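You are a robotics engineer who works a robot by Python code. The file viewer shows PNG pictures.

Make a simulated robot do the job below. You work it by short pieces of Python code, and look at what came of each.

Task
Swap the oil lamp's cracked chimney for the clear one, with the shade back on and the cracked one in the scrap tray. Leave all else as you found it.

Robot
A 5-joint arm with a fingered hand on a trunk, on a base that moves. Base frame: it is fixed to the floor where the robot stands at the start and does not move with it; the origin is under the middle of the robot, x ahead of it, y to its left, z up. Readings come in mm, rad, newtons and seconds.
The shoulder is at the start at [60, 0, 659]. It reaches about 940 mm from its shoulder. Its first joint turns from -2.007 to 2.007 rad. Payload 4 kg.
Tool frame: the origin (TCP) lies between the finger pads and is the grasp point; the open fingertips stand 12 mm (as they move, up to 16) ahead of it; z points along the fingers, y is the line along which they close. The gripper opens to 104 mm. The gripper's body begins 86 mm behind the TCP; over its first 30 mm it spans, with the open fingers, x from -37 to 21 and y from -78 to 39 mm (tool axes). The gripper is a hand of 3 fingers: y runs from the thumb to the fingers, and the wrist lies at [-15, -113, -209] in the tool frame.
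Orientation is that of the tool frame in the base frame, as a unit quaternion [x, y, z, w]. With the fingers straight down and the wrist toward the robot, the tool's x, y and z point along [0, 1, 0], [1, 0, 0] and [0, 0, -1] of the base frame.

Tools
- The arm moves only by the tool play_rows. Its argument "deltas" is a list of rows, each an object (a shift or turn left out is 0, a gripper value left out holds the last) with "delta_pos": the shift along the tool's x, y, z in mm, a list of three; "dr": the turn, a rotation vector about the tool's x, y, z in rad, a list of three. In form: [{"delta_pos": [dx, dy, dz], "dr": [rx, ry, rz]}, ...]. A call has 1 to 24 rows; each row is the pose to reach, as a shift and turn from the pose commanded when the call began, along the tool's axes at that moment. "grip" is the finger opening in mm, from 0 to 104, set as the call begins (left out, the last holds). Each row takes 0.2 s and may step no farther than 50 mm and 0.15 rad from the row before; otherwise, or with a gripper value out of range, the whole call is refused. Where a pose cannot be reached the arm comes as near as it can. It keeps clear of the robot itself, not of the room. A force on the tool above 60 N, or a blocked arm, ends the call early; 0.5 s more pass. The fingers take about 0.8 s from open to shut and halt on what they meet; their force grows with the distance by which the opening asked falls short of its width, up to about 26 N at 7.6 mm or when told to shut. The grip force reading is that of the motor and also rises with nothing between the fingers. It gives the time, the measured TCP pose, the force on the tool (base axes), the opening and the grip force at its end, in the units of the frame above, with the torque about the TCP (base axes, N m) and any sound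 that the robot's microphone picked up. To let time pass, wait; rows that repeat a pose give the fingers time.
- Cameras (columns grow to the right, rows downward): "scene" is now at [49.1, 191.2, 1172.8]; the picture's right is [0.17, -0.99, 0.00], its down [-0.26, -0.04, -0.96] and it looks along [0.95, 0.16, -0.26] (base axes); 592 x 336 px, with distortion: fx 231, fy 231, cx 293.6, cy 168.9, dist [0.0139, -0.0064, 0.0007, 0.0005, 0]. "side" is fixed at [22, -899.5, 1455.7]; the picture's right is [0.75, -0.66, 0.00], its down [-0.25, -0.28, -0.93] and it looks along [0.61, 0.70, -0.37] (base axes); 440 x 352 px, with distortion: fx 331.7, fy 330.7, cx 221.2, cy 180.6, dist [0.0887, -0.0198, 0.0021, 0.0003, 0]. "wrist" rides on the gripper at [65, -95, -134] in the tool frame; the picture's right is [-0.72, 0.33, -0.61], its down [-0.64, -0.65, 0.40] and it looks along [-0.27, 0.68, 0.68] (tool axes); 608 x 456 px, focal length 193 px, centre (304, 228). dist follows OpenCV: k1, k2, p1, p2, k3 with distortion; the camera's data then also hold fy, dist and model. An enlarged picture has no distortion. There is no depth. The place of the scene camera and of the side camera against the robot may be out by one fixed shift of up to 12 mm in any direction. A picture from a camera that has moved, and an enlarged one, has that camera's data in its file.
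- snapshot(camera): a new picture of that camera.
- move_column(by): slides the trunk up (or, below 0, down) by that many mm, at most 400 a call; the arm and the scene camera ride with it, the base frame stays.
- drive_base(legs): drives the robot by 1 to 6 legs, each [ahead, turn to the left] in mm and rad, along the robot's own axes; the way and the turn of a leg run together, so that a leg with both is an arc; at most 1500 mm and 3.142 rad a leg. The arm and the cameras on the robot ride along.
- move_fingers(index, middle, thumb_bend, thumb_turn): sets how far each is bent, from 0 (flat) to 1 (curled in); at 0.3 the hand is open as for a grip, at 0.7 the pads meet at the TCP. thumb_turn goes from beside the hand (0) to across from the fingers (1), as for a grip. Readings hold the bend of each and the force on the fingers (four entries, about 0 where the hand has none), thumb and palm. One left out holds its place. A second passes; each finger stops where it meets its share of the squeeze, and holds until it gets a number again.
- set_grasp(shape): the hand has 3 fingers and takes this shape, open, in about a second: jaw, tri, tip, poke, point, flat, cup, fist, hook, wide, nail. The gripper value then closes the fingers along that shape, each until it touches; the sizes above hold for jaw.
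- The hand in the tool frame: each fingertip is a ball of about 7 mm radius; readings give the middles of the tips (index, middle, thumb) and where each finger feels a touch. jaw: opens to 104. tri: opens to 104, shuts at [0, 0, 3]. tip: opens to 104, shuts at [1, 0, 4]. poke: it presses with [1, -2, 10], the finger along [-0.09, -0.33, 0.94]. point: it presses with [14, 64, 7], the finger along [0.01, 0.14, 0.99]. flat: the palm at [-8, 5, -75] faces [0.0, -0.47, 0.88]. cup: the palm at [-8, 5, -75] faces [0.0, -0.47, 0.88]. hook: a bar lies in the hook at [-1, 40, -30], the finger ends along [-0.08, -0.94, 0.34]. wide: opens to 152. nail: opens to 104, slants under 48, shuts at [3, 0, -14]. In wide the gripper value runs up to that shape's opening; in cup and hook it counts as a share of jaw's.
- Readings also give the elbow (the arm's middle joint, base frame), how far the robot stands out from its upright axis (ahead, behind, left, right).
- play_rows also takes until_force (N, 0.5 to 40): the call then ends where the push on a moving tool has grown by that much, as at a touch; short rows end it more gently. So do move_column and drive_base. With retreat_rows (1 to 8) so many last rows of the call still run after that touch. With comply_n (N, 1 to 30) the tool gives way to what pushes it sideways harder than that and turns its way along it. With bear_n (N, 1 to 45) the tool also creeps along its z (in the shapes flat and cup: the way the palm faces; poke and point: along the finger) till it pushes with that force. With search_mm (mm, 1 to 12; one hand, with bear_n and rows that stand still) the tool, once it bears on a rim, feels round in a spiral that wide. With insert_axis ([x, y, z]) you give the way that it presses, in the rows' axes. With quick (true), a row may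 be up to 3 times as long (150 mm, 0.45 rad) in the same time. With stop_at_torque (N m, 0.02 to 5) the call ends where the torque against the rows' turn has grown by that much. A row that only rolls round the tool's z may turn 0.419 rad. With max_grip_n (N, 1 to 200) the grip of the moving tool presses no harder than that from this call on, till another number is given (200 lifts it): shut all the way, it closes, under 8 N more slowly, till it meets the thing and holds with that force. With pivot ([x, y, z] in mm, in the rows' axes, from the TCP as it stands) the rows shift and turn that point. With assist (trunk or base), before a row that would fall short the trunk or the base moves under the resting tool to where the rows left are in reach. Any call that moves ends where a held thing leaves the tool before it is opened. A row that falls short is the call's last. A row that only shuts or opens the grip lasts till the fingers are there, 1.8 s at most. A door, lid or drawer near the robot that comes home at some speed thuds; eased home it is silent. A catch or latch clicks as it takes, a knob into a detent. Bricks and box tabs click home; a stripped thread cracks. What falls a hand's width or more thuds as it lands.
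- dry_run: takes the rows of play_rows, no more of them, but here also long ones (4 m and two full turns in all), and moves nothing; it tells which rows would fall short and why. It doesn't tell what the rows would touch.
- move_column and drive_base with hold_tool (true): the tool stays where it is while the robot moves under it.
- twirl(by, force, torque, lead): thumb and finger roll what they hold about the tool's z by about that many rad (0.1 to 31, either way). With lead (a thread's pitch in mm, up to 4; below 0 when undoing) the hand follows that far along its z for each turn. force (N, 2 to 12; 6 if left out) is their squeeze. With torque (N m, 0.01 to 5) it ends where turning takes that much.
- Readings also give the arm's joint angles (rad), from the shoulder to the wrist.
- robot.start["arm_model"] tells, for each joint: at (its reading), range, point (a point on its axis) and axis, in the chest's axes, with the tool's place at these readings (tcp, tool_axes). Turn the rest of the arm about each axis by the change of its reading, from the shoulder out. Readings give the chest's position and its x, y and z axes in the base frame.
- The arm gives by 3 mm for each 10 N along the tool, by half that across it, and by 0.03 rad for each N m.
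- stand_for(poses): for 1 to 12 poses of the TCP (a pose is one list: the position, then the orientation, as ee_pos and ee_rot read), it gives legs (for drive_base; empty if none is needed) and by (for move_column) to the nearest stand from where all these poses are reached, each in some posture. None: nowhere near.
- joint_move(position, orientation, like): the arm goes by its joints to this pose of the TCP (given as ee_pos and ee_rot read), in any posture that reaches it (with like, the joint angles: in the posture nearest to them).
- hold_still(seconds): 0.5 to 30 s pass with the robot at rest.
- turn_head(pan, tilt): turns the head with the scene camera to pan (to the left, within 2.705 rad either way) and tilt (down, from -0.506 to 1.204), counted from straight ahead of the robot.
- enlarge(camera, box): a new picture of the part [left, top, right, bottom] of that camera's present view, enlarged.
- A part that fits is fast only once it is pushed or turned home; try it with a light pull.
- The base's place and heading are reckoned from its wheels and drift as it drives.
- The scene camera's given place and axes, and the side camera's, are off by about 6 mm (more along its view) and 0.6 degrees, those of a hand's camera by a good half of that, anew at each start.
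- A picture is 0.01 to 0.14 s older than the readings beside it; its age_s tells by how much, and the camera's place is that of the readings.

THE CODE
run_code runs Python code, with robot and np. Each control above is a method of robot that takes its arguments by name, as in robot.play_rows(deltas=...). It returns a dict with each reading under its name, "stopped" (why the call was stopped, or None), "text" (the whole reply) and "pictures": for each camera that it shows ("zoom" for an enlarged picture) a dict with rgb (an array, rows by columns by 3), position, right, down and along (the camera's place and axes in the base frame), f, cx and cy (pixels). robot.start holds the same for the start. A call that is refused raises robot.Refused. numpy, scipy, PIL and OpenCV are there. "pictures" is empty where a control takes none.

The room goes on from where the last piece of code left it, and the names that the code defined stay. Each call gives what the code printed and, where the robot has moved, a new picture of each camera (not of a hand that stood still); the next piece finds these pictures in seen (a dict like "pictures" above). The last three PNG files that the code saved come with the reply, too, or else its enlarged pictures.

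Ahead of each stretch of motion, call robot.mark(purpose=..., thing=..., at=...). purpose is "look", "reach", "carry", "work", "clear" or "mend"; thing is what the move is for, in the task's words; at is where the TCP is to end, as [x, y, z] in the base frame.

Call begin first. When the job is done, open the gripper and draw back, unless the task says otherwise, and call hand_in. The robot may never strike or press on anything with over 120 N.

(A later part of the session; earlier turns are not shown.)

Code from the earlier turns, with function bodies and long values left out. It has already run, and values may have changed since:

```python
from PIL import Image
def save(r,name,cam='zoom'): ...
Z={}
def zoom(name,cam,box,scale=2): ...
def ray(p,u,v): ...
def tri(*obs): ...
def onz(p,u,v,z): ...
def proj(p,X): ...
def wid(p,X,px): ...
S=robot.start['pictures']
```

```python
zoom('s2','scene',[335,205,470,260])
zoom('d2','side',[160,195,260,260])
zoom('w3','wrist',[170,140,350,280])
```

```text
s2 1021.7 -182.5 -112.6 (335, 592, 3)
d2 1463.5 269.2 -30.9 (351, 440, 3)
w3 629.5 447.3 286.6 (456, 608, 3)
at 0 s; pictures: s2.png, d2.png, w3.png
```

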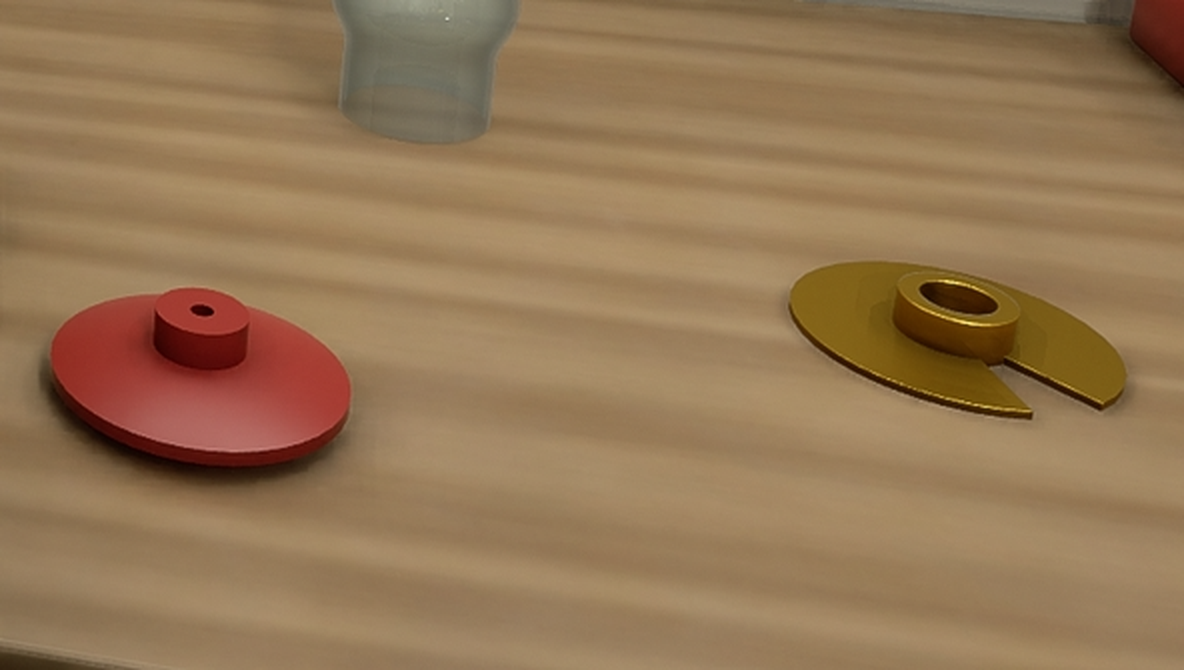

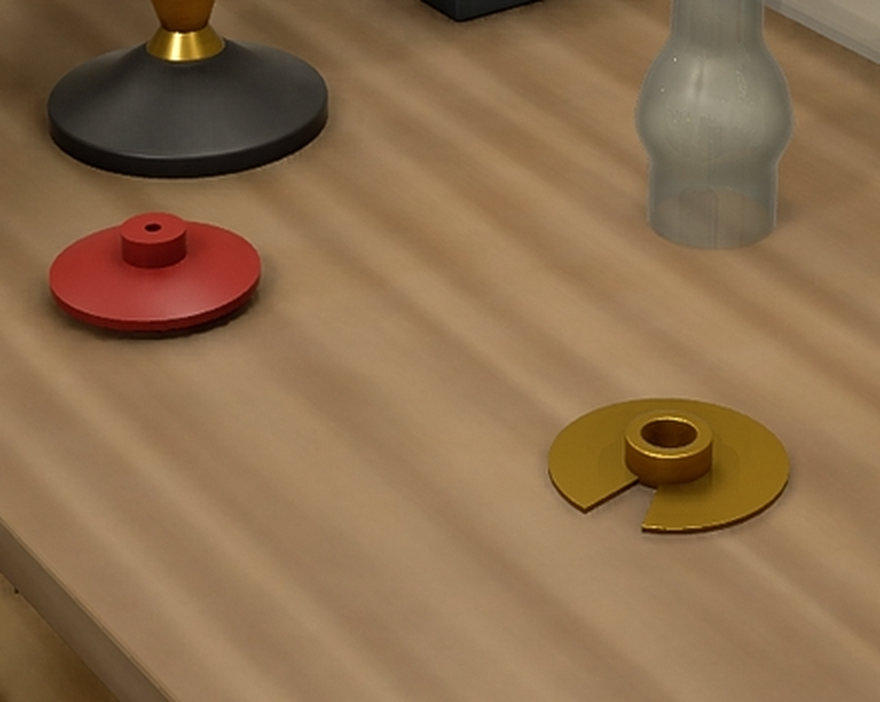

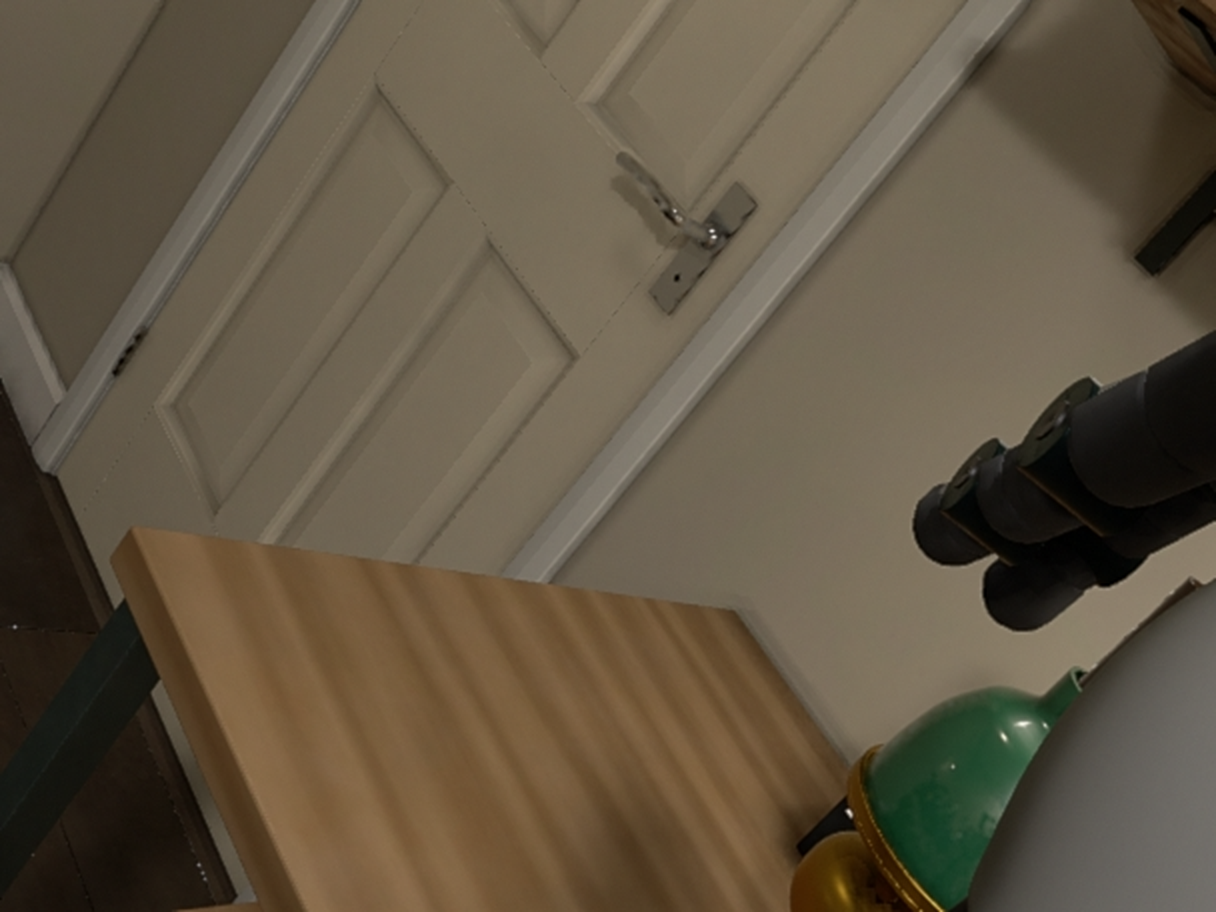

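```python
from scipy.spatial.transform import Rotation as Rot
from scipy.optimize import least_squares
for k in 'a b c g i n s1 s2'.split(): Z[k]['cam']='scene'; Z[k]['stand']=0
for k in 'd e f h j k l m o d2'.split(): Z[k]['cam']='side'; Z[k]['stand']=None
for k in 'w1 w2 w3'.split(): Z[k]['cam']='wrist'; Z[k]['stand']=0
LM={ # landmark -> variable names
 'ctop':('Lx','Ly','ctop'),'stop':('Sx','Sy','stop'),'ring':('Lx','Ly','ring'),'btop':('Lx','Ly','btop'),'bbot':('Lx','Ly','T'),'cone':('Lx','Ly','cone'),
 'ntop':('Nx','Ny','ntop'),'nbot':('Nx','Ny','T'),'FL':('FLx','FLy','T'),'BL':('BLx','BLy','T'),
 'n1':('n1x','n1y','nz'),'n2':('n2x','n2y','nz'),
 'lTL':('l1x','l1y','lt'),'lBL':('l1x','l1y','lb'),'lTR':('l2x','l2y','lt'),'lBR':('l2x','l2y','lb'),
 'shT':('shx','shy','sht'),'shB':('shx','shy','shb')}
def lm(n): return LM.get(n,(n+'.x',n+'.y',n+'.z'))
OBS=[('ctop','a',600,61),('ctop','d',413.5,76),('stop','a',597,279),('stop','d',421,285),('ring','a',595,586),('ring','d',434,581),
('btop','b',590,525),('btop','e',455,558),('cone','b',590,456),('cone','e',452,486),('cone','w1',398,423),
('ntop','c',612,66),('ntop','f',464,76),('ntop','w1',947,564),('nbot','c',564,568),('nbot','f',451,591),('nbot','w1',703,750),
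('tag','b',562,308),('tag','e',308,321),('tag','w1',435,352),
('red','s2',202,310.5),('red','d2',152.5,227.5),('red','w1',440,747),
('brass','s2',958,297),('brass','d2',668.5,433),('brass','w2',319,514),
('n1','s2',1032,413),('n1','d2',584,509),('n1','w2',260,677),('n2','s2',1102,403),('n2','d2',642,528),('n2','w2',323,738),
('FL','n',51,281),('FL','o',37,92),('FL','w3',133,528),('BL','b',35,222),('BL','e',637,150),('BL','w3',736,610),
('lTL','g',493,368),('lTL','h',221,296),('lTL','w2',961,881),('lBR','g',792,458),('lBR','h',412,461),('lTR','g',809,394),('lTR','h',419,406),('lBL','g',479,429),('lBL','h',214,345),('lBL','w2',899,906),
('shT','i',89,179),('shT','j',79,249),('shB','i',91,211),('shB','j',81,274),('brk','i',407,453),('brk','j',386,435),('brk','w3',1145,266)]
def toolR(r): return Rot.from_quat(r['ee_rot']).as_matrix()
def tips(r): return np.array(r['ee_pos'])+np.array(r['fingertips'])@toolR(r).T
t0=tips(robot.start)
FIX=[(t0[0],0,'s1',296,188,4),(t0[1],0,'s1',386,203,4),(t0[0],0,'w3',953,526,4),(t0[1],0,'w3',1023,590,4),(t0[0],0,'l',425,356,3),(t0[1],0,'l',461,360,3)]
V={}
def standT(V,s):
    if s is None or s==REF: return np.eye(3),np.zeros(3)
    Rz=Rot.from_rotvec([0,0,V.get(f'st{s}a',0)/1000]).as_matrix()
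    return Rz,np.array([V.get(f'st{s}x',0),V.get(f'st{s}y',0),0])
REF=0
def corr(p,V=None):
    V=globals()['V'] if V is None else V
    c=p['cam']; A=np.c_[p['right'],p['down'],p['along']]
    u,_,vt=np.linalg.svd(A); A=u@vt
    pos=np.array(p['position'])+A@np.array([V.get(c+'t%d'%i,0) for i in range(3)])
    A=A@Rot.from_rotvec([V.get(c+'r%d'%i,0)/1000 for i in range(3)]).as_matrix()
    Rz,t=standT(V,p['stand']); pos=Rz@pos+t; A=Rz@A
    q=dict(p); q.update(position=pos,right=A[:,0],down=A[:,1],along=A[:,2]); return q
PRI={}
for c,(st,sr) in {'scene':(8,8),'side':(15,10),'wrist':(2.5,4.5)}.items():
    for i in range(3): PRI[c+'t%d'%i]=st; PRI[c+'r%d'%i]=sr
EXTRA=[lambda V:[(V['Sx']-V['Lx'])/1.0,(V['Sy']-V['Ly'])/1.0]]
def BA(show=True):
    global V
    for k in PRI: V.setdefault(k,0.)
    for n in set(o[0] for o in OBS):
        if any(v not in V for v in lm(n)):
            X,_=tri(*[(corr(Z[o[1]]),o[2],o[3]) for o in OBS if o[0]==n])
            for v,x in zip(lm(n),X): V.setdefault(v,float(x))
    names=list(V)
    def res(x,verbose=False):
        W=dict(zip(names,x)); C={k:corr(Z[k],W) for k in set([o[1] for o in OBS]+[f[2] for f in FIX])}; r=[]
        for o in OBS:
            e=proj(C[o[1]],[W[v] for v in lm(o[0])])[0]-o[2:4]; r+=list(e/(o[4] if len(o)>4 else 1.2))
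            if verbose and np.abs(e).max()>2: print('res',o,e.round(1))
        for X,s,k,u,v,sg in FIX:
            Rz,t=standT(W,s); e=proj(C[k],Rz@X+t)[0]-(u,v); r+=list(e/sg)
            if verbose: print('fix',k,e.round(1))
        r+=[W[k]/s for k,s in PRI.items()]
        for f in EXTRA: r+=list(f(W))
        return np.array(r)
    sol=least_squares(res,[V[n] for n in names],loss='soft_l1',f_scale=2)
    V=dict(zip(names,sol.x)); 
    sd=dict(zip(names,np.sqrt(np.diag(np.linalg.pinv(sol.jac.T@sol.jac)))))
    if show:
        res(sol.x,True); print('cost',sol.cost,len(sol.fun))
        print({k:(round(V[k],1),round(sd[k],1)) for k in names if k in PRI or k in 'Lx Ly Sx Sy Nx Ny T ctop stop ring ntop'.split()})
    return sd
sd=BA()
```

```text
res ('ntop', 'w1', 947, 564) [ 2.9 -0.5]
res ('nbot', 'c', 564, 568) [-0.1 -2.1]
res ('nbot', 'w1', 703, 750) [-0.7 -2.4]
fix s1 [ 2.3 -1.6]
fix s1 [-2.4 -1.4]
fix w3 [-1.2  1.3]
fix w3 [ 0.5 -1. ]
fix l [0.6 1.9]
fix l [2.  0.8]
cost 29.102338858876877 142
{'scenet0': (np.float64(6.2), np.float64(1.2)), 'scener0': (np.float64(0.8), np.float64(1.8)), 'scenet1': (np.float64(-5.4), np.float64(1.3)), 'scener1': (np.float64(5.5), np.float64(3.8)), 'scenet2': (np.float64(-6.5), np.float64(2.3)), 'scener2': (np.float64(11.7), np.float64(1.5)), 'sidet0': (np.float64(3.0), np.float64(6.4)), 'sider0': (np.float64(1.1), np.float64(1.4)), 'sidet1': (np.float64(7.9), np.float64(2.4)), 'sider1': (np.float64(1.4), np.float64(3.9)), 'sidet2': (np.float64(-5.9), np.float64(9.7)), 'sider2': (np.float64(-2.7), np.float64(1.8)), 'wristt0': (np.float64(1.9), np.float64(0.8)), 'wristr0': (np.float64(-2.0), np.float64(2.8)), 'wristt1': (np.float64(0.0), np.float64(0.8)), 'wristr1': (np.float64(-8.7), np.float64(3.1)), 'wristt2': (np.float64(1.8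), np.float64(1.9)), 'wristr2': (np.float64(7.3), np.float64(1.7)), 'Lx': (np.float64(788.2), np.float64(4.7)), 'Ly': (np.float64(240.2), np.float64(2.0)), 'ring': (np.float64(991.2), np.float64(2.4)), 'T': (np.float64(800.1), np.float64(4.3)), 'Sx': (np.float64(788.1), np.float64(4.7)), 'Sy': (np.float64(240.4), np.float64(2.0)), 'stop': (np.float64(1111.3), np.float64(1.4)), 'Nx': (np.float64(912.0), np.float64(5.9)), 'Ny': (np.float64(-19.5), np.float64(3.1)), 'ntop': (np.float64(1005.6), np.float64(2.4)), 'ctop': (np.float64(1191.1), np.float64(1.0))}
at 0 s; pictures: none, as the robot has not moved
```

```python
AM=robot.start['arm_model']; q0=np.array(AM['at']); PT=np.array(AM['point']); AX=np.array(AM['axis']); RNG=np.array(AM['range']); J=[0,1,3,5,6]
def fk(q):
    R=np.eye(3); t=np.zeros(3); pts=[]
    for j in J:
        pts.append(R@PT[j]+t)
        Rj=Rot.from_rotvec(AX[j]/np.linalg.norm(AX[j])*(q[j]-q0[j])).as_matrix()
        t=t+R@(PT[j]-Rj@PT[j]); R=R@Rj
    return R@np.array(AM['tcp'])+t, R@np.array(AM['tool_axes']).T, pts
TA=np.array(AM['tool_axes']); rT=TA@AX[6]; rT/=np.linalg.norm(rT); wT=TA@(PT[5]-AM['tcp']); print('roll axis in tool',rT,'wrist',wT)
def Rz(a): return Rot.from_rotvec([0,0,a]).as_matrix()
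def ik_axis(P,a_tool,a_world,chest,head,qs=None,pt=np.zeros(3)):
    Pc=Rz(-head)@(np.array(P)-chest); ac=Rz(-head)@a_world
    def f(x):
        q=np.zeros(7); q[J]=x; p,R,_=fk(q); return np.r_[p+R@pt-Pc,300*(R@a_tool-ac)]
    x0=[-np.arctan2(Pc[1],Pc[0]-60),0.8,1.2,-0.3,-1.2] if qs is None else qs[J]
    s=least_squares(f,x0,bounds=(RNG[J,0],RNG[J,1])); q=np.zeros(7); q[J]=s.x; p,R,pts=fk(q)
    return q,Rz(head)@p+chest,Rz(head)@R,np.linalg.norm(s.fun),[Rz(head)@x+chest for x in pts]
def aT(th): return np.array([np.cos(th),0,-np.sin(th)])
UP=np.array([0,0,1.]); DB=np.array([0.107,0.994,0])
np.set_printoptions(suppress=True,precision=3,linewidth=160)
for base,head,zc in [((150,-170),-0.107,1130),((140,-220),-0.107,1130),((160,-100),-0.107,1130)]:
    ch=np.array([*base,zc]); print(base,zc)
    for n,P,th,aw,qs in [('shade',(788,240,1100),45,UP,None),('shade up',(788,240,1325),45,UP,None),('shade rest',(690,420,915),45,UP,None),('chim',(788,240,1120),25,UP,None),('clear',(912,-20,935),25,UP,None),('tray',(955,-445,835),25,DB,np.array([.2,1,0,1,0,0.3,0]))]:
        q,p,R,e,pts=ik_axis(P,aT(np.radians(th)),aw,ch,head,qs)
        print(' ',n,q[J],'err',round(e,1),'z',R[:,2],'elbow',pts[2].round(),'wrist',pts[3].round())
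```

```text
roll axis in tool [4.07171873e-05 6.01863903e-01 7.98598673e-01] wrist [ -15.11092 -113.43818 -209.196  ]
(150, -170) 1130
  shade [-0.678  0.534  1.626  0.011  1.029] err 0.0 z [ 0.128  0.695 -0.707] elbow [ 382.  -66. 1403.] wrist [ 648.  105. 1237.]
  shade up [-0.678  0.396  1.185  0.589  1.029] err 0.0 z [ 0.128  0.695 -0.707] elbow [ 349.  -87. 1429.] wrist [ 648.  105. 1462.]
  shade rest [-0.95   0.988  1.4   -0.218  1.029] err 0.0 z [-0.063  0.704 -0.707] elbow [ 412.   50. 1286.] wrist [ 591.  252. 1052.]
  chim [-0.678  0.52   1.789 -0.394  1.297] err 0.0 z [ 0.273  0.864 -0.423] elbow [ 379.  -68. 1406.] wrist [ 621.   87. 1195.]
  clear [-0.273  0.927  1.719 -0.731  1.297] err 0.0 z [ 0.591  0.687 -0.423] elbow [ 499. -128. 1304.] wrist [ 698.  -94. 1010.]
  tray [ 0.258  1.413  1.189 -1.079 -0.256] err 27.7 z [ 0.717 -0.438 -0.543] elbow [ 528. -298. 1147.] wrist [ 728. -375.  862.]
(140, -220) 1130
  shade [-0.727  0.638  1.451  0.082  1.029] err 0.0 z [ 0.094  0.701 -0.707] elbow [ 389.  -92. 1381.] wrist [ 654.   98. 1237.]
  shade up [-0.727  0.543  0.961  0.667  1.029] err 0.0 z [ 0.094  0.701 -0.707] elbow [ 368. -106. 1401.] wrist [ 654.   98. 1462.]
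  shade rest [-0.982  1.111  1.143 -0.083  1.029] err 0.0 z [-0.086  0.702 -0.707] elbow [ 405.   20. 1247.] wrist [ 597.  249. 1052.]
  chim [-0.727  0.613  1.629 -0.327  1.297] err 0.0 z [ 0.231  0.876 -0.423] elbow [ 383.  -95. 1386.] wrist [ 628.   79. 1195.]
  clear [-0.338  0.965  1.626 -0.676  1.297] err 0.0 z [ 0.546  0.724 -0.423] elbow [ 492. -158. 1293.] wrist [ 703. -108. 1010.]
  tray [ 0.202  1.4    1.222 -1.1   -0.256] err 45.7 z [ 0.74  -0.397 -0.543] elbow [ 524. -330. 1151.] wrist [ 723. -394.  861.]
(160, -100) 1130
  shade [-0.597  0.414  1.819 -0.062  1.029] err 0.0 z [ 0.184  0.683 -0.707] elbow [ 370.  -26. 1426.] wrist [ 637.  116. 1237.]
  shade up [-0.598  0.24   1.404  0.527  1.029] err 0.0 z [ 0.184  0.683 -0.707] elbow [ 323.  -51. 1451.] wrist [ 637.  116. 1462.]
  shade rest [-0.895  0.861  1.677 -0.367  1.029] err 0.0 z [-0.024  0.707 -0.707] elbow [ 418.   93. 1323.] wrist [ 582.  258. 1052.]
  chim [-0.597  0.412  1.97  -0.467  1.297] err 0.0 z [ 0.342  0.839 -0.423] elbow [ 370.  -26. 1426.] wrist [ 609.  101. 1195.]
  clear [-0.177  0.892  1.806 -0.783  1.297] err 0.0 z [ 0.655  0.627 -0.423] elbow [ 507.  -86. 1314.] wrist [ 692.  -73. 1010.]
  tray [ 0.333  1.452  1.089 -1.017 -0.257] err 3.8 z [ 0.681 -0.49  -0.544] elbow [ 528. -252. 1133.] wrist [ 738. -350.  862.]
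at 0 s; pictures: none, as the robot has not moved
```

```python
def show(r):
    print({k:r[k] for k in ['stopped','clock','ee_pos','contact_force','moment','width','grasp_force','finger forces','fingertips','joint angles','chest position','robot x, y, heading'] if k in r})
    extra=[l for l in r['text'].split('\n') if not any(l.startswith(k) for k in ['clock','ee_','contact_force','moment','width','grasp_force','shape','bend','finger forces','fingertips','joint angles','elbow','trunk travel','robot x','stands out','chest','head pan'])]
    print(extra)
robot.mark(purpose='reach',thing='shade',at=[280,180,1605])
r=robot.move_column(by=400); show(r)
robot.mark(purpose='look',thing='floor in front of the bench',at=[280,180,1605])
r=robot.turn_head(pan=-0.1,tilt=1.0); show(r)
```

```text
{'stopped': None, 'clock': 5.3, 'ee_pos': [280.6, 180.0, 1604.2], 'contact_force': [0.0, -0.8, 0.3], 'moment': [-0.04, 0.01, 0.01], 'width': 103.8, 'grasp_force': 0.1, 'finger forces': [0.0, 0.1, 0.0, 0.0, 0.1, 0.0], 'fingertips': [[6.2, 57.8, 3.0], [-11.3, 59.5, 4.0], [-0.2, -58.8, 1.6]], 'joint angles': [-0.628, -0.213, 0.0, 0.656, 0.0, 1.553, 0.044], 'chest position': [0.4, 0.2, 1057.7], 'robot x, y, heading': [2.1, 1.2, -0.0]}
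[]
{'stopped': None, 'clock': 6.8, 'ee_pos': [280.6, 180.0, 1604.5], 'contact_force': [0.1, -0.1, 0.0], 'moment': [-0.02, -0.04, -0.01], 'width': 103.8, 'grasp_force': 0.0, 'finger forces': [0.0, 0.0, 0.0, 0.0, 0.1, 0.1], 'fingertips': [[6.2, 57.8, 3.0], [-11.3, 59.5, 4.0], [-0.2, -58.8, 1.6]], 'joint angles': [-0.628, -0.211, 0.0, 0.653, 0.0, 1.555, 0.044], 'chest position': [0.4, 0.1, 1057.7], 'robot x, y, heading': [2.1, 1.2, -0.0]}
[]
at 7 s; pictures: scene, wrist, side
```

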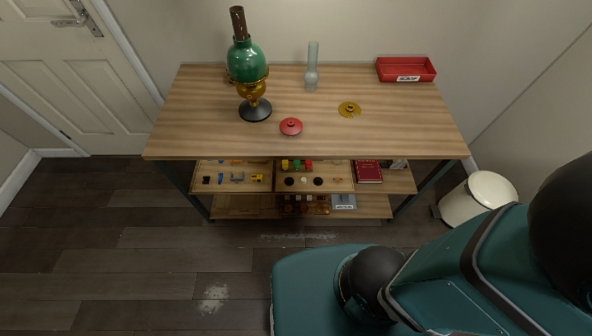

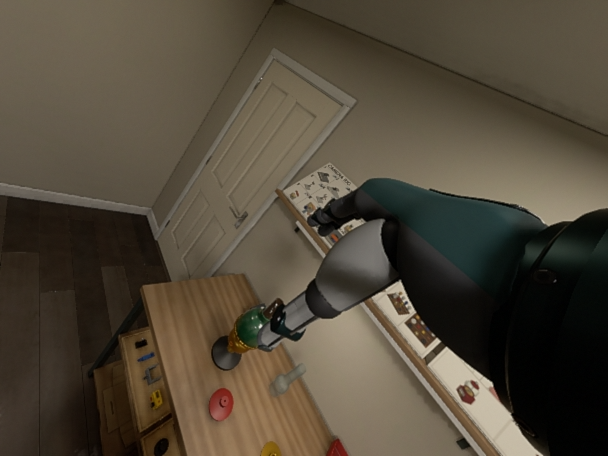

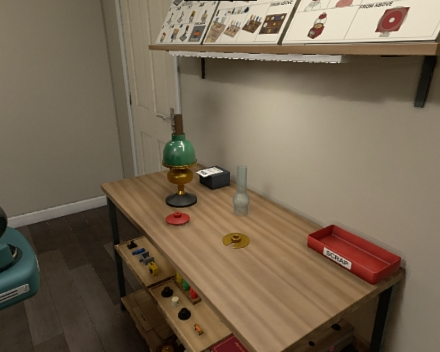

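```python
def zoom(name,cam,box,scale=2,stand='cur',write=True):
    r=robot.enlarge(camera=cam,box=[float(b) for b in box]); p=r['pictures']['zoom']; Z[name]=p; p['cam']=cam; p['scale']=scale; p['stand']=None if cam=='side' else (STAND if stand=='cur' else stand)
    if write:
        im=Image.fromarray(p['rgb']); im.resize((im.width*scale,im.height*scale),Image.LANCZOS).save(name+'.png')
    return p
STAND=0
zoom('p1','scene',[240,170,540,336]); zoom('p2','side',[0,190,130,330]); zoom('p3','scene',[200,0,450,145])
print(r['stands out'], seen['scene']['position'])
print('bin',onz(seen['scene'],460,215,0),onz(seen['scene'],440,210,0),'leg',onz(seen['scene'],393,222,0),onz(seen['scene'],212,222,0))
```

```text
[343.0, 286.0, 326.0, 326.0] [  18.8  165.2 1498.2]
bin [  494.2 -1016.9    -0. ] [ 541.8 -898.5    0. ] leg [ 489.2 -549.7    0. ] [607.4 656.6   0. ]
at 7 s; pictures: p1.png, p2.png, p3.png
```

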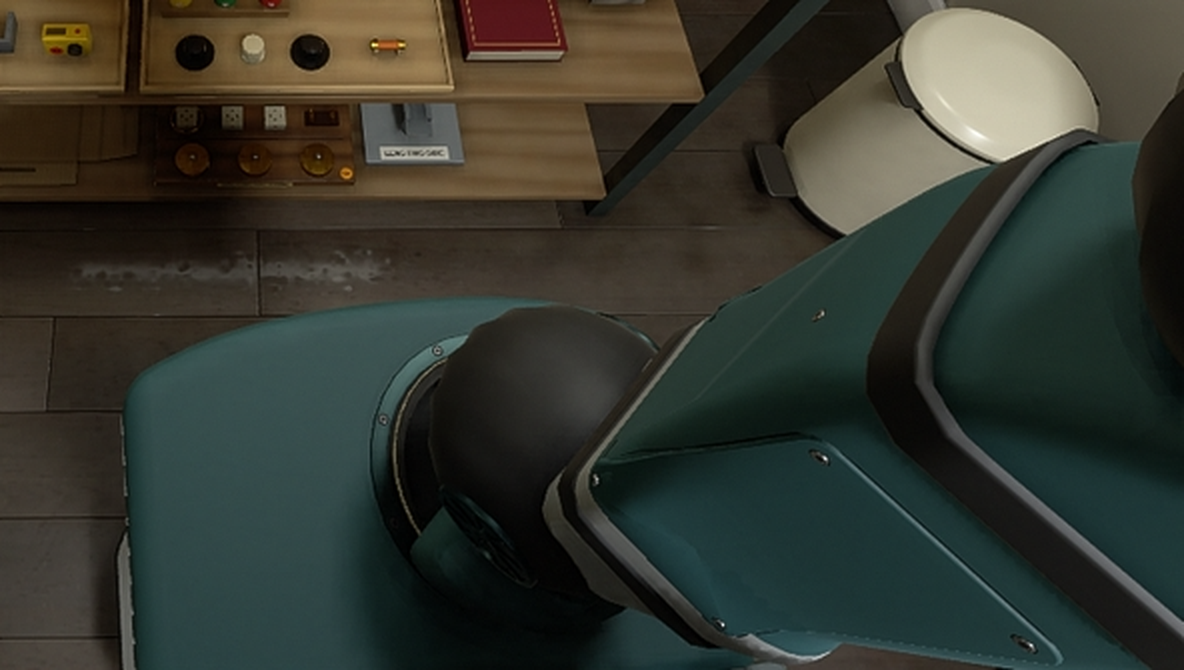

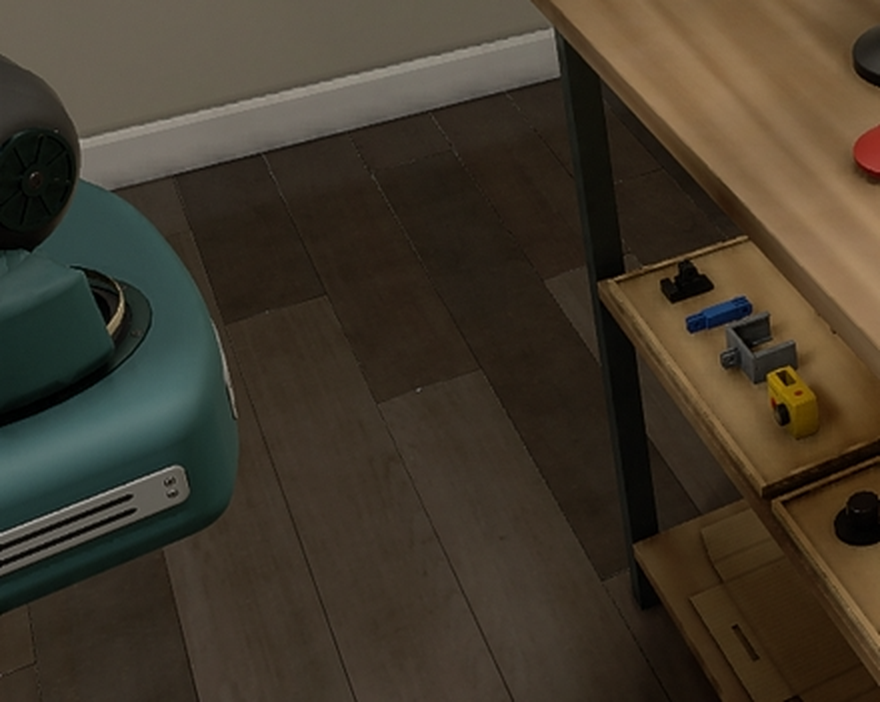

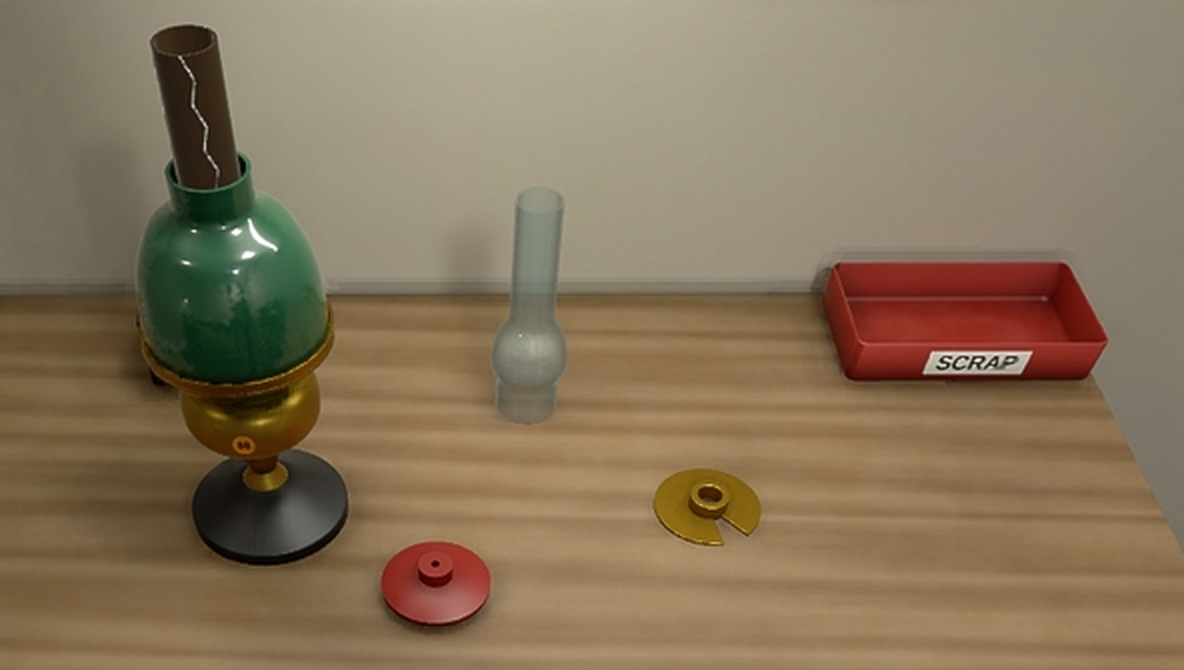

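```python
OBS+=[('ctop','p3',184,40),('stop','p3',208,170),('cone','p3',265,478),('tag','p3',244,445),('ntop','p3',540,199),('red','p3',435.5,564),('brass','p3',709,494),('n1','p3',723,543),('n2','p3',750,533),('lTL','p3',931,351),('lTR','p3',1033,351),('lBL','p3',923,373),('lBR','p3',1023,373)]
sd=BA()
tgt=np.array([155,-140])-np.array(r['robot x, y, heading'][:2]); h1=-0.107; ch=np.arctan2(tgt[1],tgt[0]); h0=2*ch-h1; ang=h1-h0; L=np.linalg.norm(tgt)*ang/2/np.sin(ang/2)
print(h0,ang,L)
robot.mark(purpose='reach',thing='shade',at=[452,7,1604])
r=robot.drive_base(legs=[[0,float(h0)],[float(L),float(ang)]]); show(r)
STAND=1
r=robot.turn_head(pan=0.25,tilt=0.68); show(r)
```

```text
res ('ntop', 'w1', 947, 564) [ 3.  -0.8]
res ('nbot', 'c', 564, 568) [-0.1 -2.2]
res ('nbot', 'w1', 703, 750) [-0.7 -2.4]
fix s1 [ 2.4 -1.3]
fix s1 [-1.7 -1.3]
fix w3 [-1.7  1.2]
fix w3 [ 0.6 -0.7]
fix l [-0.5  2.5]
fix l [1.1 1.4]
cost 36.17247772352135 168
{'scenet0': (np.float64(6.6), np.float64(0.6)), 'scener0': (np.float64(-0.0), np.float64(1.5)), 'scenet1': (np.float64(-6.5), np.float64(0.8)), 'scener1': (np.float64(4.1), np.float64(1.3)), 'scenet2': (np.float64(-4.7), np.float64(1.3)), 'scener2': (np.float64(12.0), np.float64(1.0)), 'sidet0': (np.float64(2.4), np.float64(2.5)), 'sider0': (np.float64(0.9), np.float64(1.3)), 'sidet1': (np.float64(6.8), np.float64(2.1)), 'sider1': (np.float64(1.1), np.float64(1.8)), 'sidet2': (np.float64(-2.8), np.float64(4.8)), 'sider2': (np.float64(-3.0), np.float64(1.3)), 'wristt0': (np.float64(2.3), np.float64(0.6)), 'wristr0': (np.float64(-1.1), np.float64(1.8)), 'wristt1': (np.float64(0.2), np.float64(0.6)), 'wristr1': (np.float64(-9.5), np.float64(1.3)), 'wristt2': (np.float64(3.4), np.float64(1.2)), 'wristr2': (np.float64(7.4), np.float64(1.3)), 'Lx':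 (np.float64(788.0), np.float64(2.0)), 'Ly': (np.float64(241.0), np.float64(0.8)), 'ring': (np.float64(991.7), np.float64(1.4)), 'T': (np.float64(800.7), np.float64(2.3)), 'Sx': (np.float64(787.8), np.float64(2.0)), 'Sy': (np.float64(241.2), np.float64(0.9)), 'stop': (np.float64(1111.5), np.float64(1.0)), 'Nx': (np.float64(912.0), np.float64(2.5)), 'Ny': (np.float64(-17.8), np.float64(1.5)), 'ntop': (np.float64(1005.9), np.float64(1.5)), 'ctop': (np.float64(1191.2), np.float64(0.9))}
-1.3842734871820375 1.2772734871820375 222.9755083039954
{'stopped': None, 'clock': 13.9, 'ee_pos': [457.5, -3.5, 1604.4], 'contact_force': [-0.5, 0.0, 0.1], 'moment': [0.0, 0.05, 0.01], 'width': 103.8, 'grasp_force': 0.0, 'finger forces': [0.0, 0.0, 0.0, 0.0, 0.0, 0.0], 'fingertips': [[6.2, 57.8, 3.0], [-11.3, 59.5, 4.0], [-0.2, -58.8, 1.6]], 'joint angles': [-0.628, -0.211, 0.0, 0.653, 0.0, 1.555, 0.044], 'chest position': [160.1, -150.5, 1058.3], 'robot x, y, heading': [164.6, -147.7, -0.118]}
[]
{'stopped': None, 'clock': 15.1, 'ee_pos': [457.9, -3.4, 1604.3], 'contact_force': [-0.1, -0.6, -0.6], 'moment': [0.01, -0.01, 0.01], 'width': 103.8, 'grasp_force': 0.0, 'finger forces': [0.0, 0.1, 0.0, 0.0, 0.0, 0.1], 'fingertips': [[6.2, 57.8, 3.0], [-11.3, 59.5, 4.0], [-0.2, -58.8, 1.6]], 'joint angles': [-0.628, -0.211, 0.0, 0.653, 0.0, 1.555, 0.044], 'chest position': [160.4, -150.4, 1058.3], 'robot x, y, heading': [164.6, -147.7, -0.118]}
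[]
at 15 s; pictures: scene, wrist, side
```

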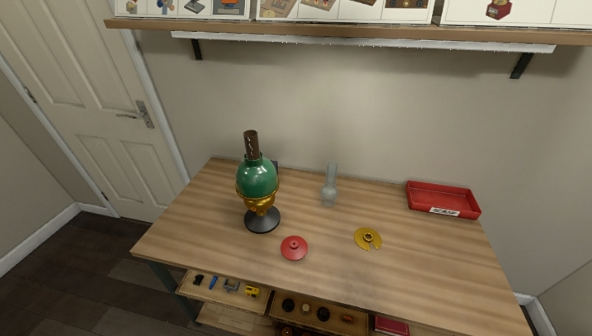

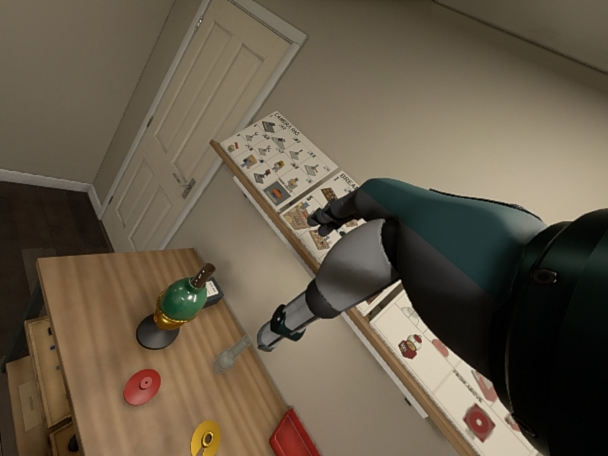

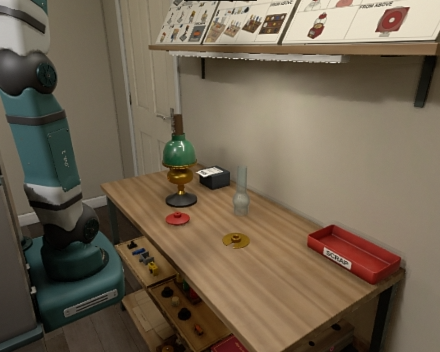

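```python
print(r['chest axes'])
zoom('q1','scene',[215,120,305,240]); zoom('q2','scene',[270,150,490,270]); zoom('q3','wrist',[115,250,265,415])
```

```text
[[0.9931, -0.1172, 0.0], [0.1172, 0.9931, -0.0001], [0.0, 0.0001, 1.0]]
at 15 s; pictures: q1.png, q2.png, q3.png
```

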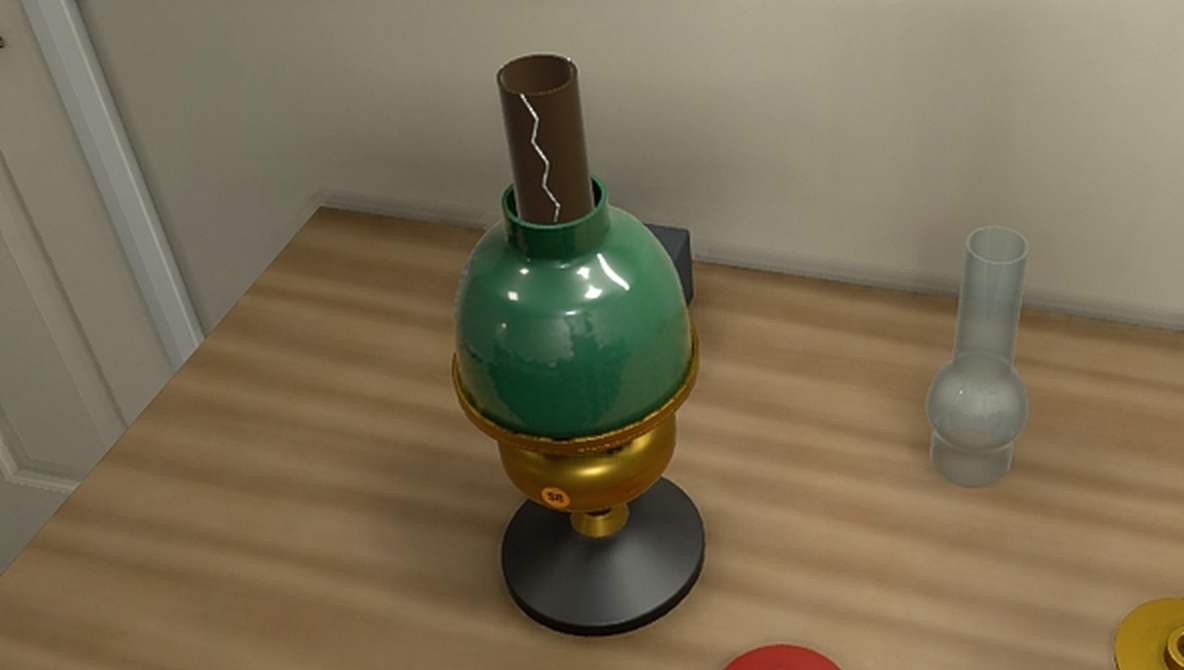

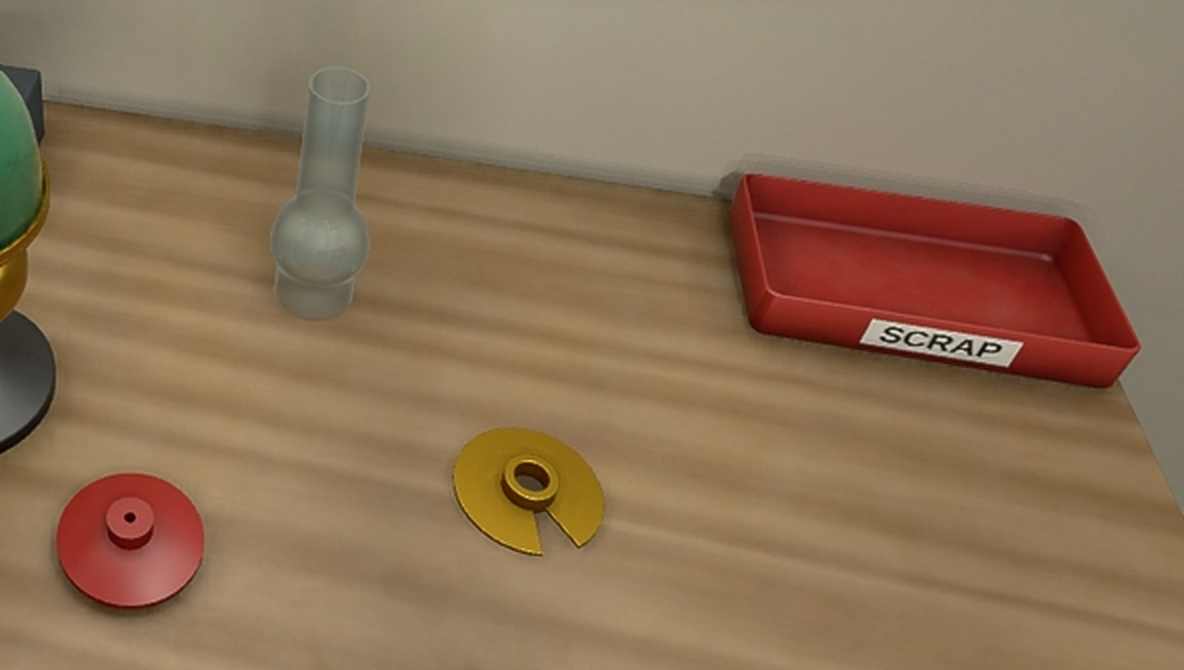

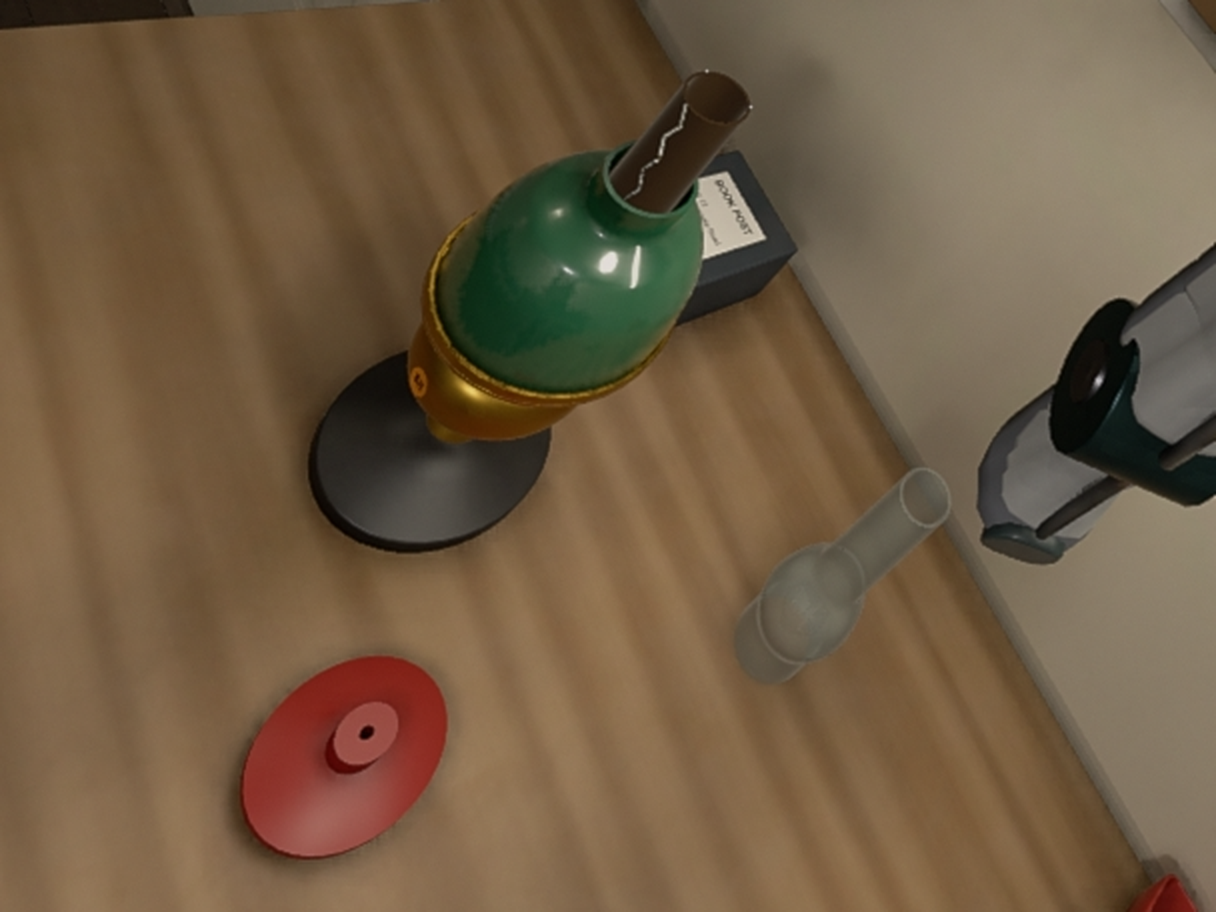

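```python
REF=1
PRI.update({'st0x':10,'st0y':10,'st0a':15})
OBS+=[('ctop','q1',537.5,74.5),('stop','q1',555,201),('tag','q1',555,497),('ntop','q1',997,245.5),('BL','q1',321,206),('btop','q1',604,547,2),
('ntop','q2',339,85),('red','q2',130,517.5),('brass','q2',530.5,475.5),('n1','q2',542,553),('n2','q2',580,545),('lTL','q2',872,320),('lTR','q2',1023,342),('lBL','q2',860,344),('lBR','q2',1008,366),
('ctop','q3',717.5,98),('stop','q3',650.5,180),('tag','q3',419,381),('ntop','q3',925,497),('red','q3',367,733)]
sd=BA()
def chest(r): return np.array(r['chest position']), np.arctan2(r['chest axes'][0][1],r['chest axes'][0][0])
def pose_for(P,a_tool,r,a_world=UP,pt=np.zeros(3),qs=None):
    c,h=chest(r); q,p,R,e,pts=ik_axis(P,a_tool,a_world,c,h,qs,pt)
    if e>1: print('IK err',e)
    return p,R,q
def rows_from(r,poses,base=None):
    p0,R0=(np.array(r['ee_pos']),toolR(r)) if base is None else base
    return [{'delta_pos':[float(x) for x in R0.T@(p-p0)],'dr':[float(x) for x in Rot.from_matrix(R0.T@R).as_rotvec()]} for p,R in poses]
def fkw(q,r):
    c,h=chest(r); p,R,pts=fk(q); return Rz(h)@p+c,Rz(h)@R,[Rz(h)@x+c for x in pts]
p,R,_=fkw(np.array(r['joint angles']),r); print(p,r['ee_pos'],Rot.from_matrix(R.T@toolR(r)).as_rotvec())
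TH=np.radians(45)
pg,Rg,qg=pose_for([V['Sx'],V['Sy'],1101],aT(TH),r,pt=np.array([-1,0,7.5])); print(pg,Rg,qg)
d=robot.dry_run(deltas=rows_from(r,[(pg,Rg)])); print(d['text'])
```

```text
res ('ntop', 'w1', 947, 564) [ 2.5 -0.9]
res ('nbot', 'c', 564, 568) [-0.4 -2.2]
res ('nbot', 'w1', 703, 750) [-1.2 -2.4]
res ('n2', 'p3', 750, 533) [-2.2  0.5]
res ('lBR', 'p3', 1023, 373) [-2.1  0. ]
res ('btop', 'q1', 604, 547, 2) [ 0.2 -2.4]
fix s1 [ 2.5 -1.4]
fix s1 [-1.  -1.2]
fix w3 [-1.7  1.1]
fix w3 [ 1.  -0.3]
fix l [-1.  2.]
fix l [0.7 0.9]
cost 47.22710867989743 211
{'scenet0': (np.float64(6.9), np.float64(0.6)), 'scener0': (np.float64(-0.2), np.float64(1.1)), 'scenet1': (np.float64(-7.2), np.float64(0.6)), 'scener1': (np.float64(3.5), np.float64(1.2)), 'scenet2': (np.float64(-3.3), np.float64(0.8)), 'scener2': (np.float64(11.4), np.float64(0.7)), 'sidet0': (np.float64(3.4), np.float64(2.1)), 'sider0': (np.float64(1.0), np.float64(1.2)), 'sidet1': (np.float64(6.0), np.float64(1.6)), 'sider1': (np.float64(3.9), np.float64(1.6)), 'sidet2': (np.float64(2.3), np.float64(2.8)), 'sider2': (np.float64(-2.5), np.float64(1.1)), 'wristt0': (np.float64(2.2), np.float64(0.5)), 'wristr0': (np.float64(-0.7), np.float64(1.5)), 'wristt1': (np.float64(0.2), np.float64(0.6)), 'wristr1': (np.float64(-9.1), np.float64(1.1)), 'wristt2': (np.float64(4.8), np.float64(0.8)), 'wristr2': (np.float64(7.3), np.float64(0.9)), 'Lx': (np.float64(791.5), np.float64(0.7)), 'Ly': (np.float64(236.0), np.float64(0.9)), 'ring': (np.float64(992.9), np.float64(1.0)), 'T': (np.float64(802.9), np.float64(1.5)), 'Sx': (np.float64(790.8), np.float64(0.7)), 'Sy': (np.float64(236.1), np.float64(0.8)), 'stop': (np.float64(1111.9), np.float64(0.8)), 'Nx': (np.float64(914.3), np.float64(0.8)), 'Ny': (np.float64(-21.7), np.float64(0.9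)), 'ntop': (np.float64(1007.1), np.float64(1.1)), 'ctop': (np.float64(1191.4), np.float64(0.7)), 'st0x': (np.float64(4.8), np.float64(0.8)), 'st0y': (np.float64(-2.7), np.float64(0.9)), 'st0a': (np.float64(-3.0), np.float64(1.0))}
[ 459.14    -4.604 1605.798] [457.9, -3.4, 1604.3] [ 0.001 -0.    -0.003]
[ 789.867  231.582 1107.01 ] [[ 0.147  0.978  0.147]
 [ 0.692 -0.208  0.692]
 [ 0.707  0.    -0.707]] [-0.662  0.379  0.     1.626  0.     0.165  1.029]
would fall short: row 1 (row 1: joint 2 at its end (1 is at the shoulder); short by 581.0 mm and 0.89 rad; another posture of the arm reaches the last pose; with assist the robot looks for a place from which the rows are in reach)
fingertips at the last pose, as now bent (base frame): [[850.0, 226.0, 1110.0], [849.0, 215.0, 1097.0], [735.0, 246.0, 1106.0]]
at 15 s; pictures: scene, wrist, side
```

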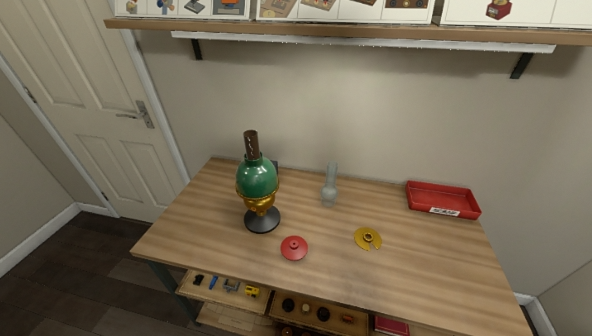

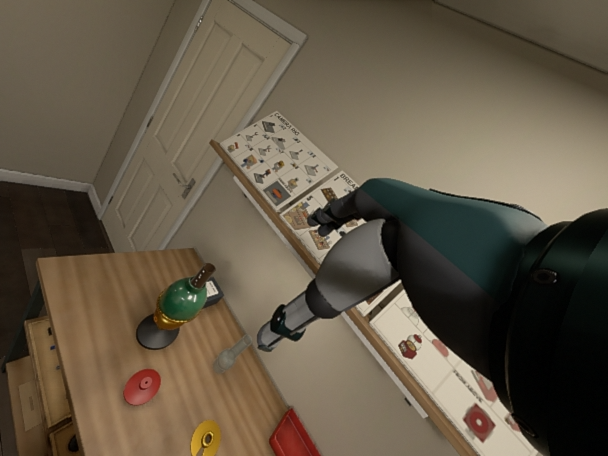

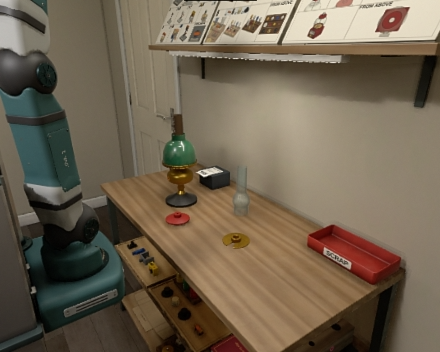

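```python
HAND=np.array([[6,58,3,9],[-11,59,4,9],[0,-59,2,11],[14,62,-20,11],[-16,62,-20,11],[14,58,-48,12],[-18,58,-48,12],[0,-56,-28,13],[0,-50,-65,14],[0,-48,-100,25],[14,25,-88,16],[-18,25,-88,16],[-8,0,-95,25],[-10,-45,-135,35],[-15,-80,-170,50],[-15,-113,-209,60]],float)
def lampR(z):
    return np.interp(z,[800,812,840,900,930,975,980,994,1030,1065,1082,1090,1112,1113,1191,1192],[72,72,20,30,60,40,77,77,70,60,42,30,30,22,22,-1e3])
def clear_lamp(p,R):
    X=p+HAND[:,:3]@R.T; zs=np.arange(800,1191,4.); d=[]
    for x,rad in zip(X,HAND[:,3]):
        h=np.hypot(x[0]-V['Lx'],x[1]-V['Ly']); d.append(np.min(np.hypot(np.maximum(h-lampR(zs),0),x[2]-zs))-rad)
    return min(d)
def resample(poses,dmax=44,amax=0.13,ease=(True,True),n=None):
    # poses: dense list starting at the present pose; returns rows with eased speed
    s=[0]
    for (p,R),(p2,R2) in zip(poses,poses[1:]): s.append(s[-1]+max(np.linalg.norm(p2-p)/dmax,np.linalg.norm(Rot.from_matrix(R.T@R2).as_rotvec())/amax))
    s=np.array(s)
    for N in range(1,200):
        w=np.ones(N)
        for i,f in enumerate([0.35,0.7]):
            if ease[0] and i<N: w[i]=min(w[i],f)
            if ease[1] and i<N: w[N-1-i]=min(w[N-1-i],f)
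        if w.sum()>=s[-1]: break
    t=np.cumsum(w)/w.sum()*s[-1]; out=[]
    for x in t:
        i=min(np.searchsorted(s,x,'right')-1,len(s)-2); f=(x-s[i])/max(s[i+1]-s[i],1e-9); (p,R),(p2,R2)=poses[i],poses[i+1]
        out.append((p+f*(p2-p),R@Rot.from_rotvec(f*Rot.from_matrix(R.T@R2).as_rotvec()).as_matrix()))
    return out
def jpath(r,qs,endp=None,n=80):
    # Bezier in joint space from the present joints through control points qs
    Q=[np.array(r['joint angles'])]+list(qs); out=[]
    p0,R0,_=fkw(Q[0],r); off=np.array(r['ee_pos'])-p0; dR=Rot.from_matrix(R0.T@toolR(r)).as_rotvec()
    for t in np.linspace(0,1,n):
        W=list(Q)
        while len(W)>1: W=[a+(b-a)*t for a,b in zip(W,W[1:])]
        p,R,_=fkw(W[0],r); out.append((p+off*(1-t),R@Rot.from_rotvec(dR*(1-t)).as_matrix()))
    return out
ppre,Rpre,qpre=pose_for(pg-Rg[:,2]*70,aT(TH),r)
qmid=pose_for(pg-Rg[:,2]*220,aT(TH),r)[2]
P=resample(jpath(r,[qmid,qpre])); print(len(P))
for p,R in P: print(p.round(),round(clear_lamp(p,R)))
rows=rows_from(r,P); print(robot.dry_run(deltas=rows)['text'])
```

```text
16
[ 471.    3. 1599.] 533
[ 496.   16. 1588.] 507
[ 531.   33. 1569.] 469
[ 566.   48. 1546.] 431
[ 598.   62. 1521.] 392
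[ 629.   74. 1492.] 352
[ 658.   85. 1461.] 313
[ 684.   95. 1428.] 273
[ 708.  104. 1392.] 234
[ 728.  112. 1355.] 196
[ 746.  121. 1316.] 159
[ 760.  130. 1275.] 121
[ 770.  142. 1235.] 86
[ 777.  158. 1195.] 60
[ 779.  174. 1168.] 49
[ 780.  183. 1157.] 44
every row is in reach
fingertips at the last pose, as now bent (base frame): [[839.0, 174.0, 1159.0], [837.0, 163.0, 1147.0], [725.0, 200.0, 1156.0]]
at 15 s; pictures: scene, wrist, side
```

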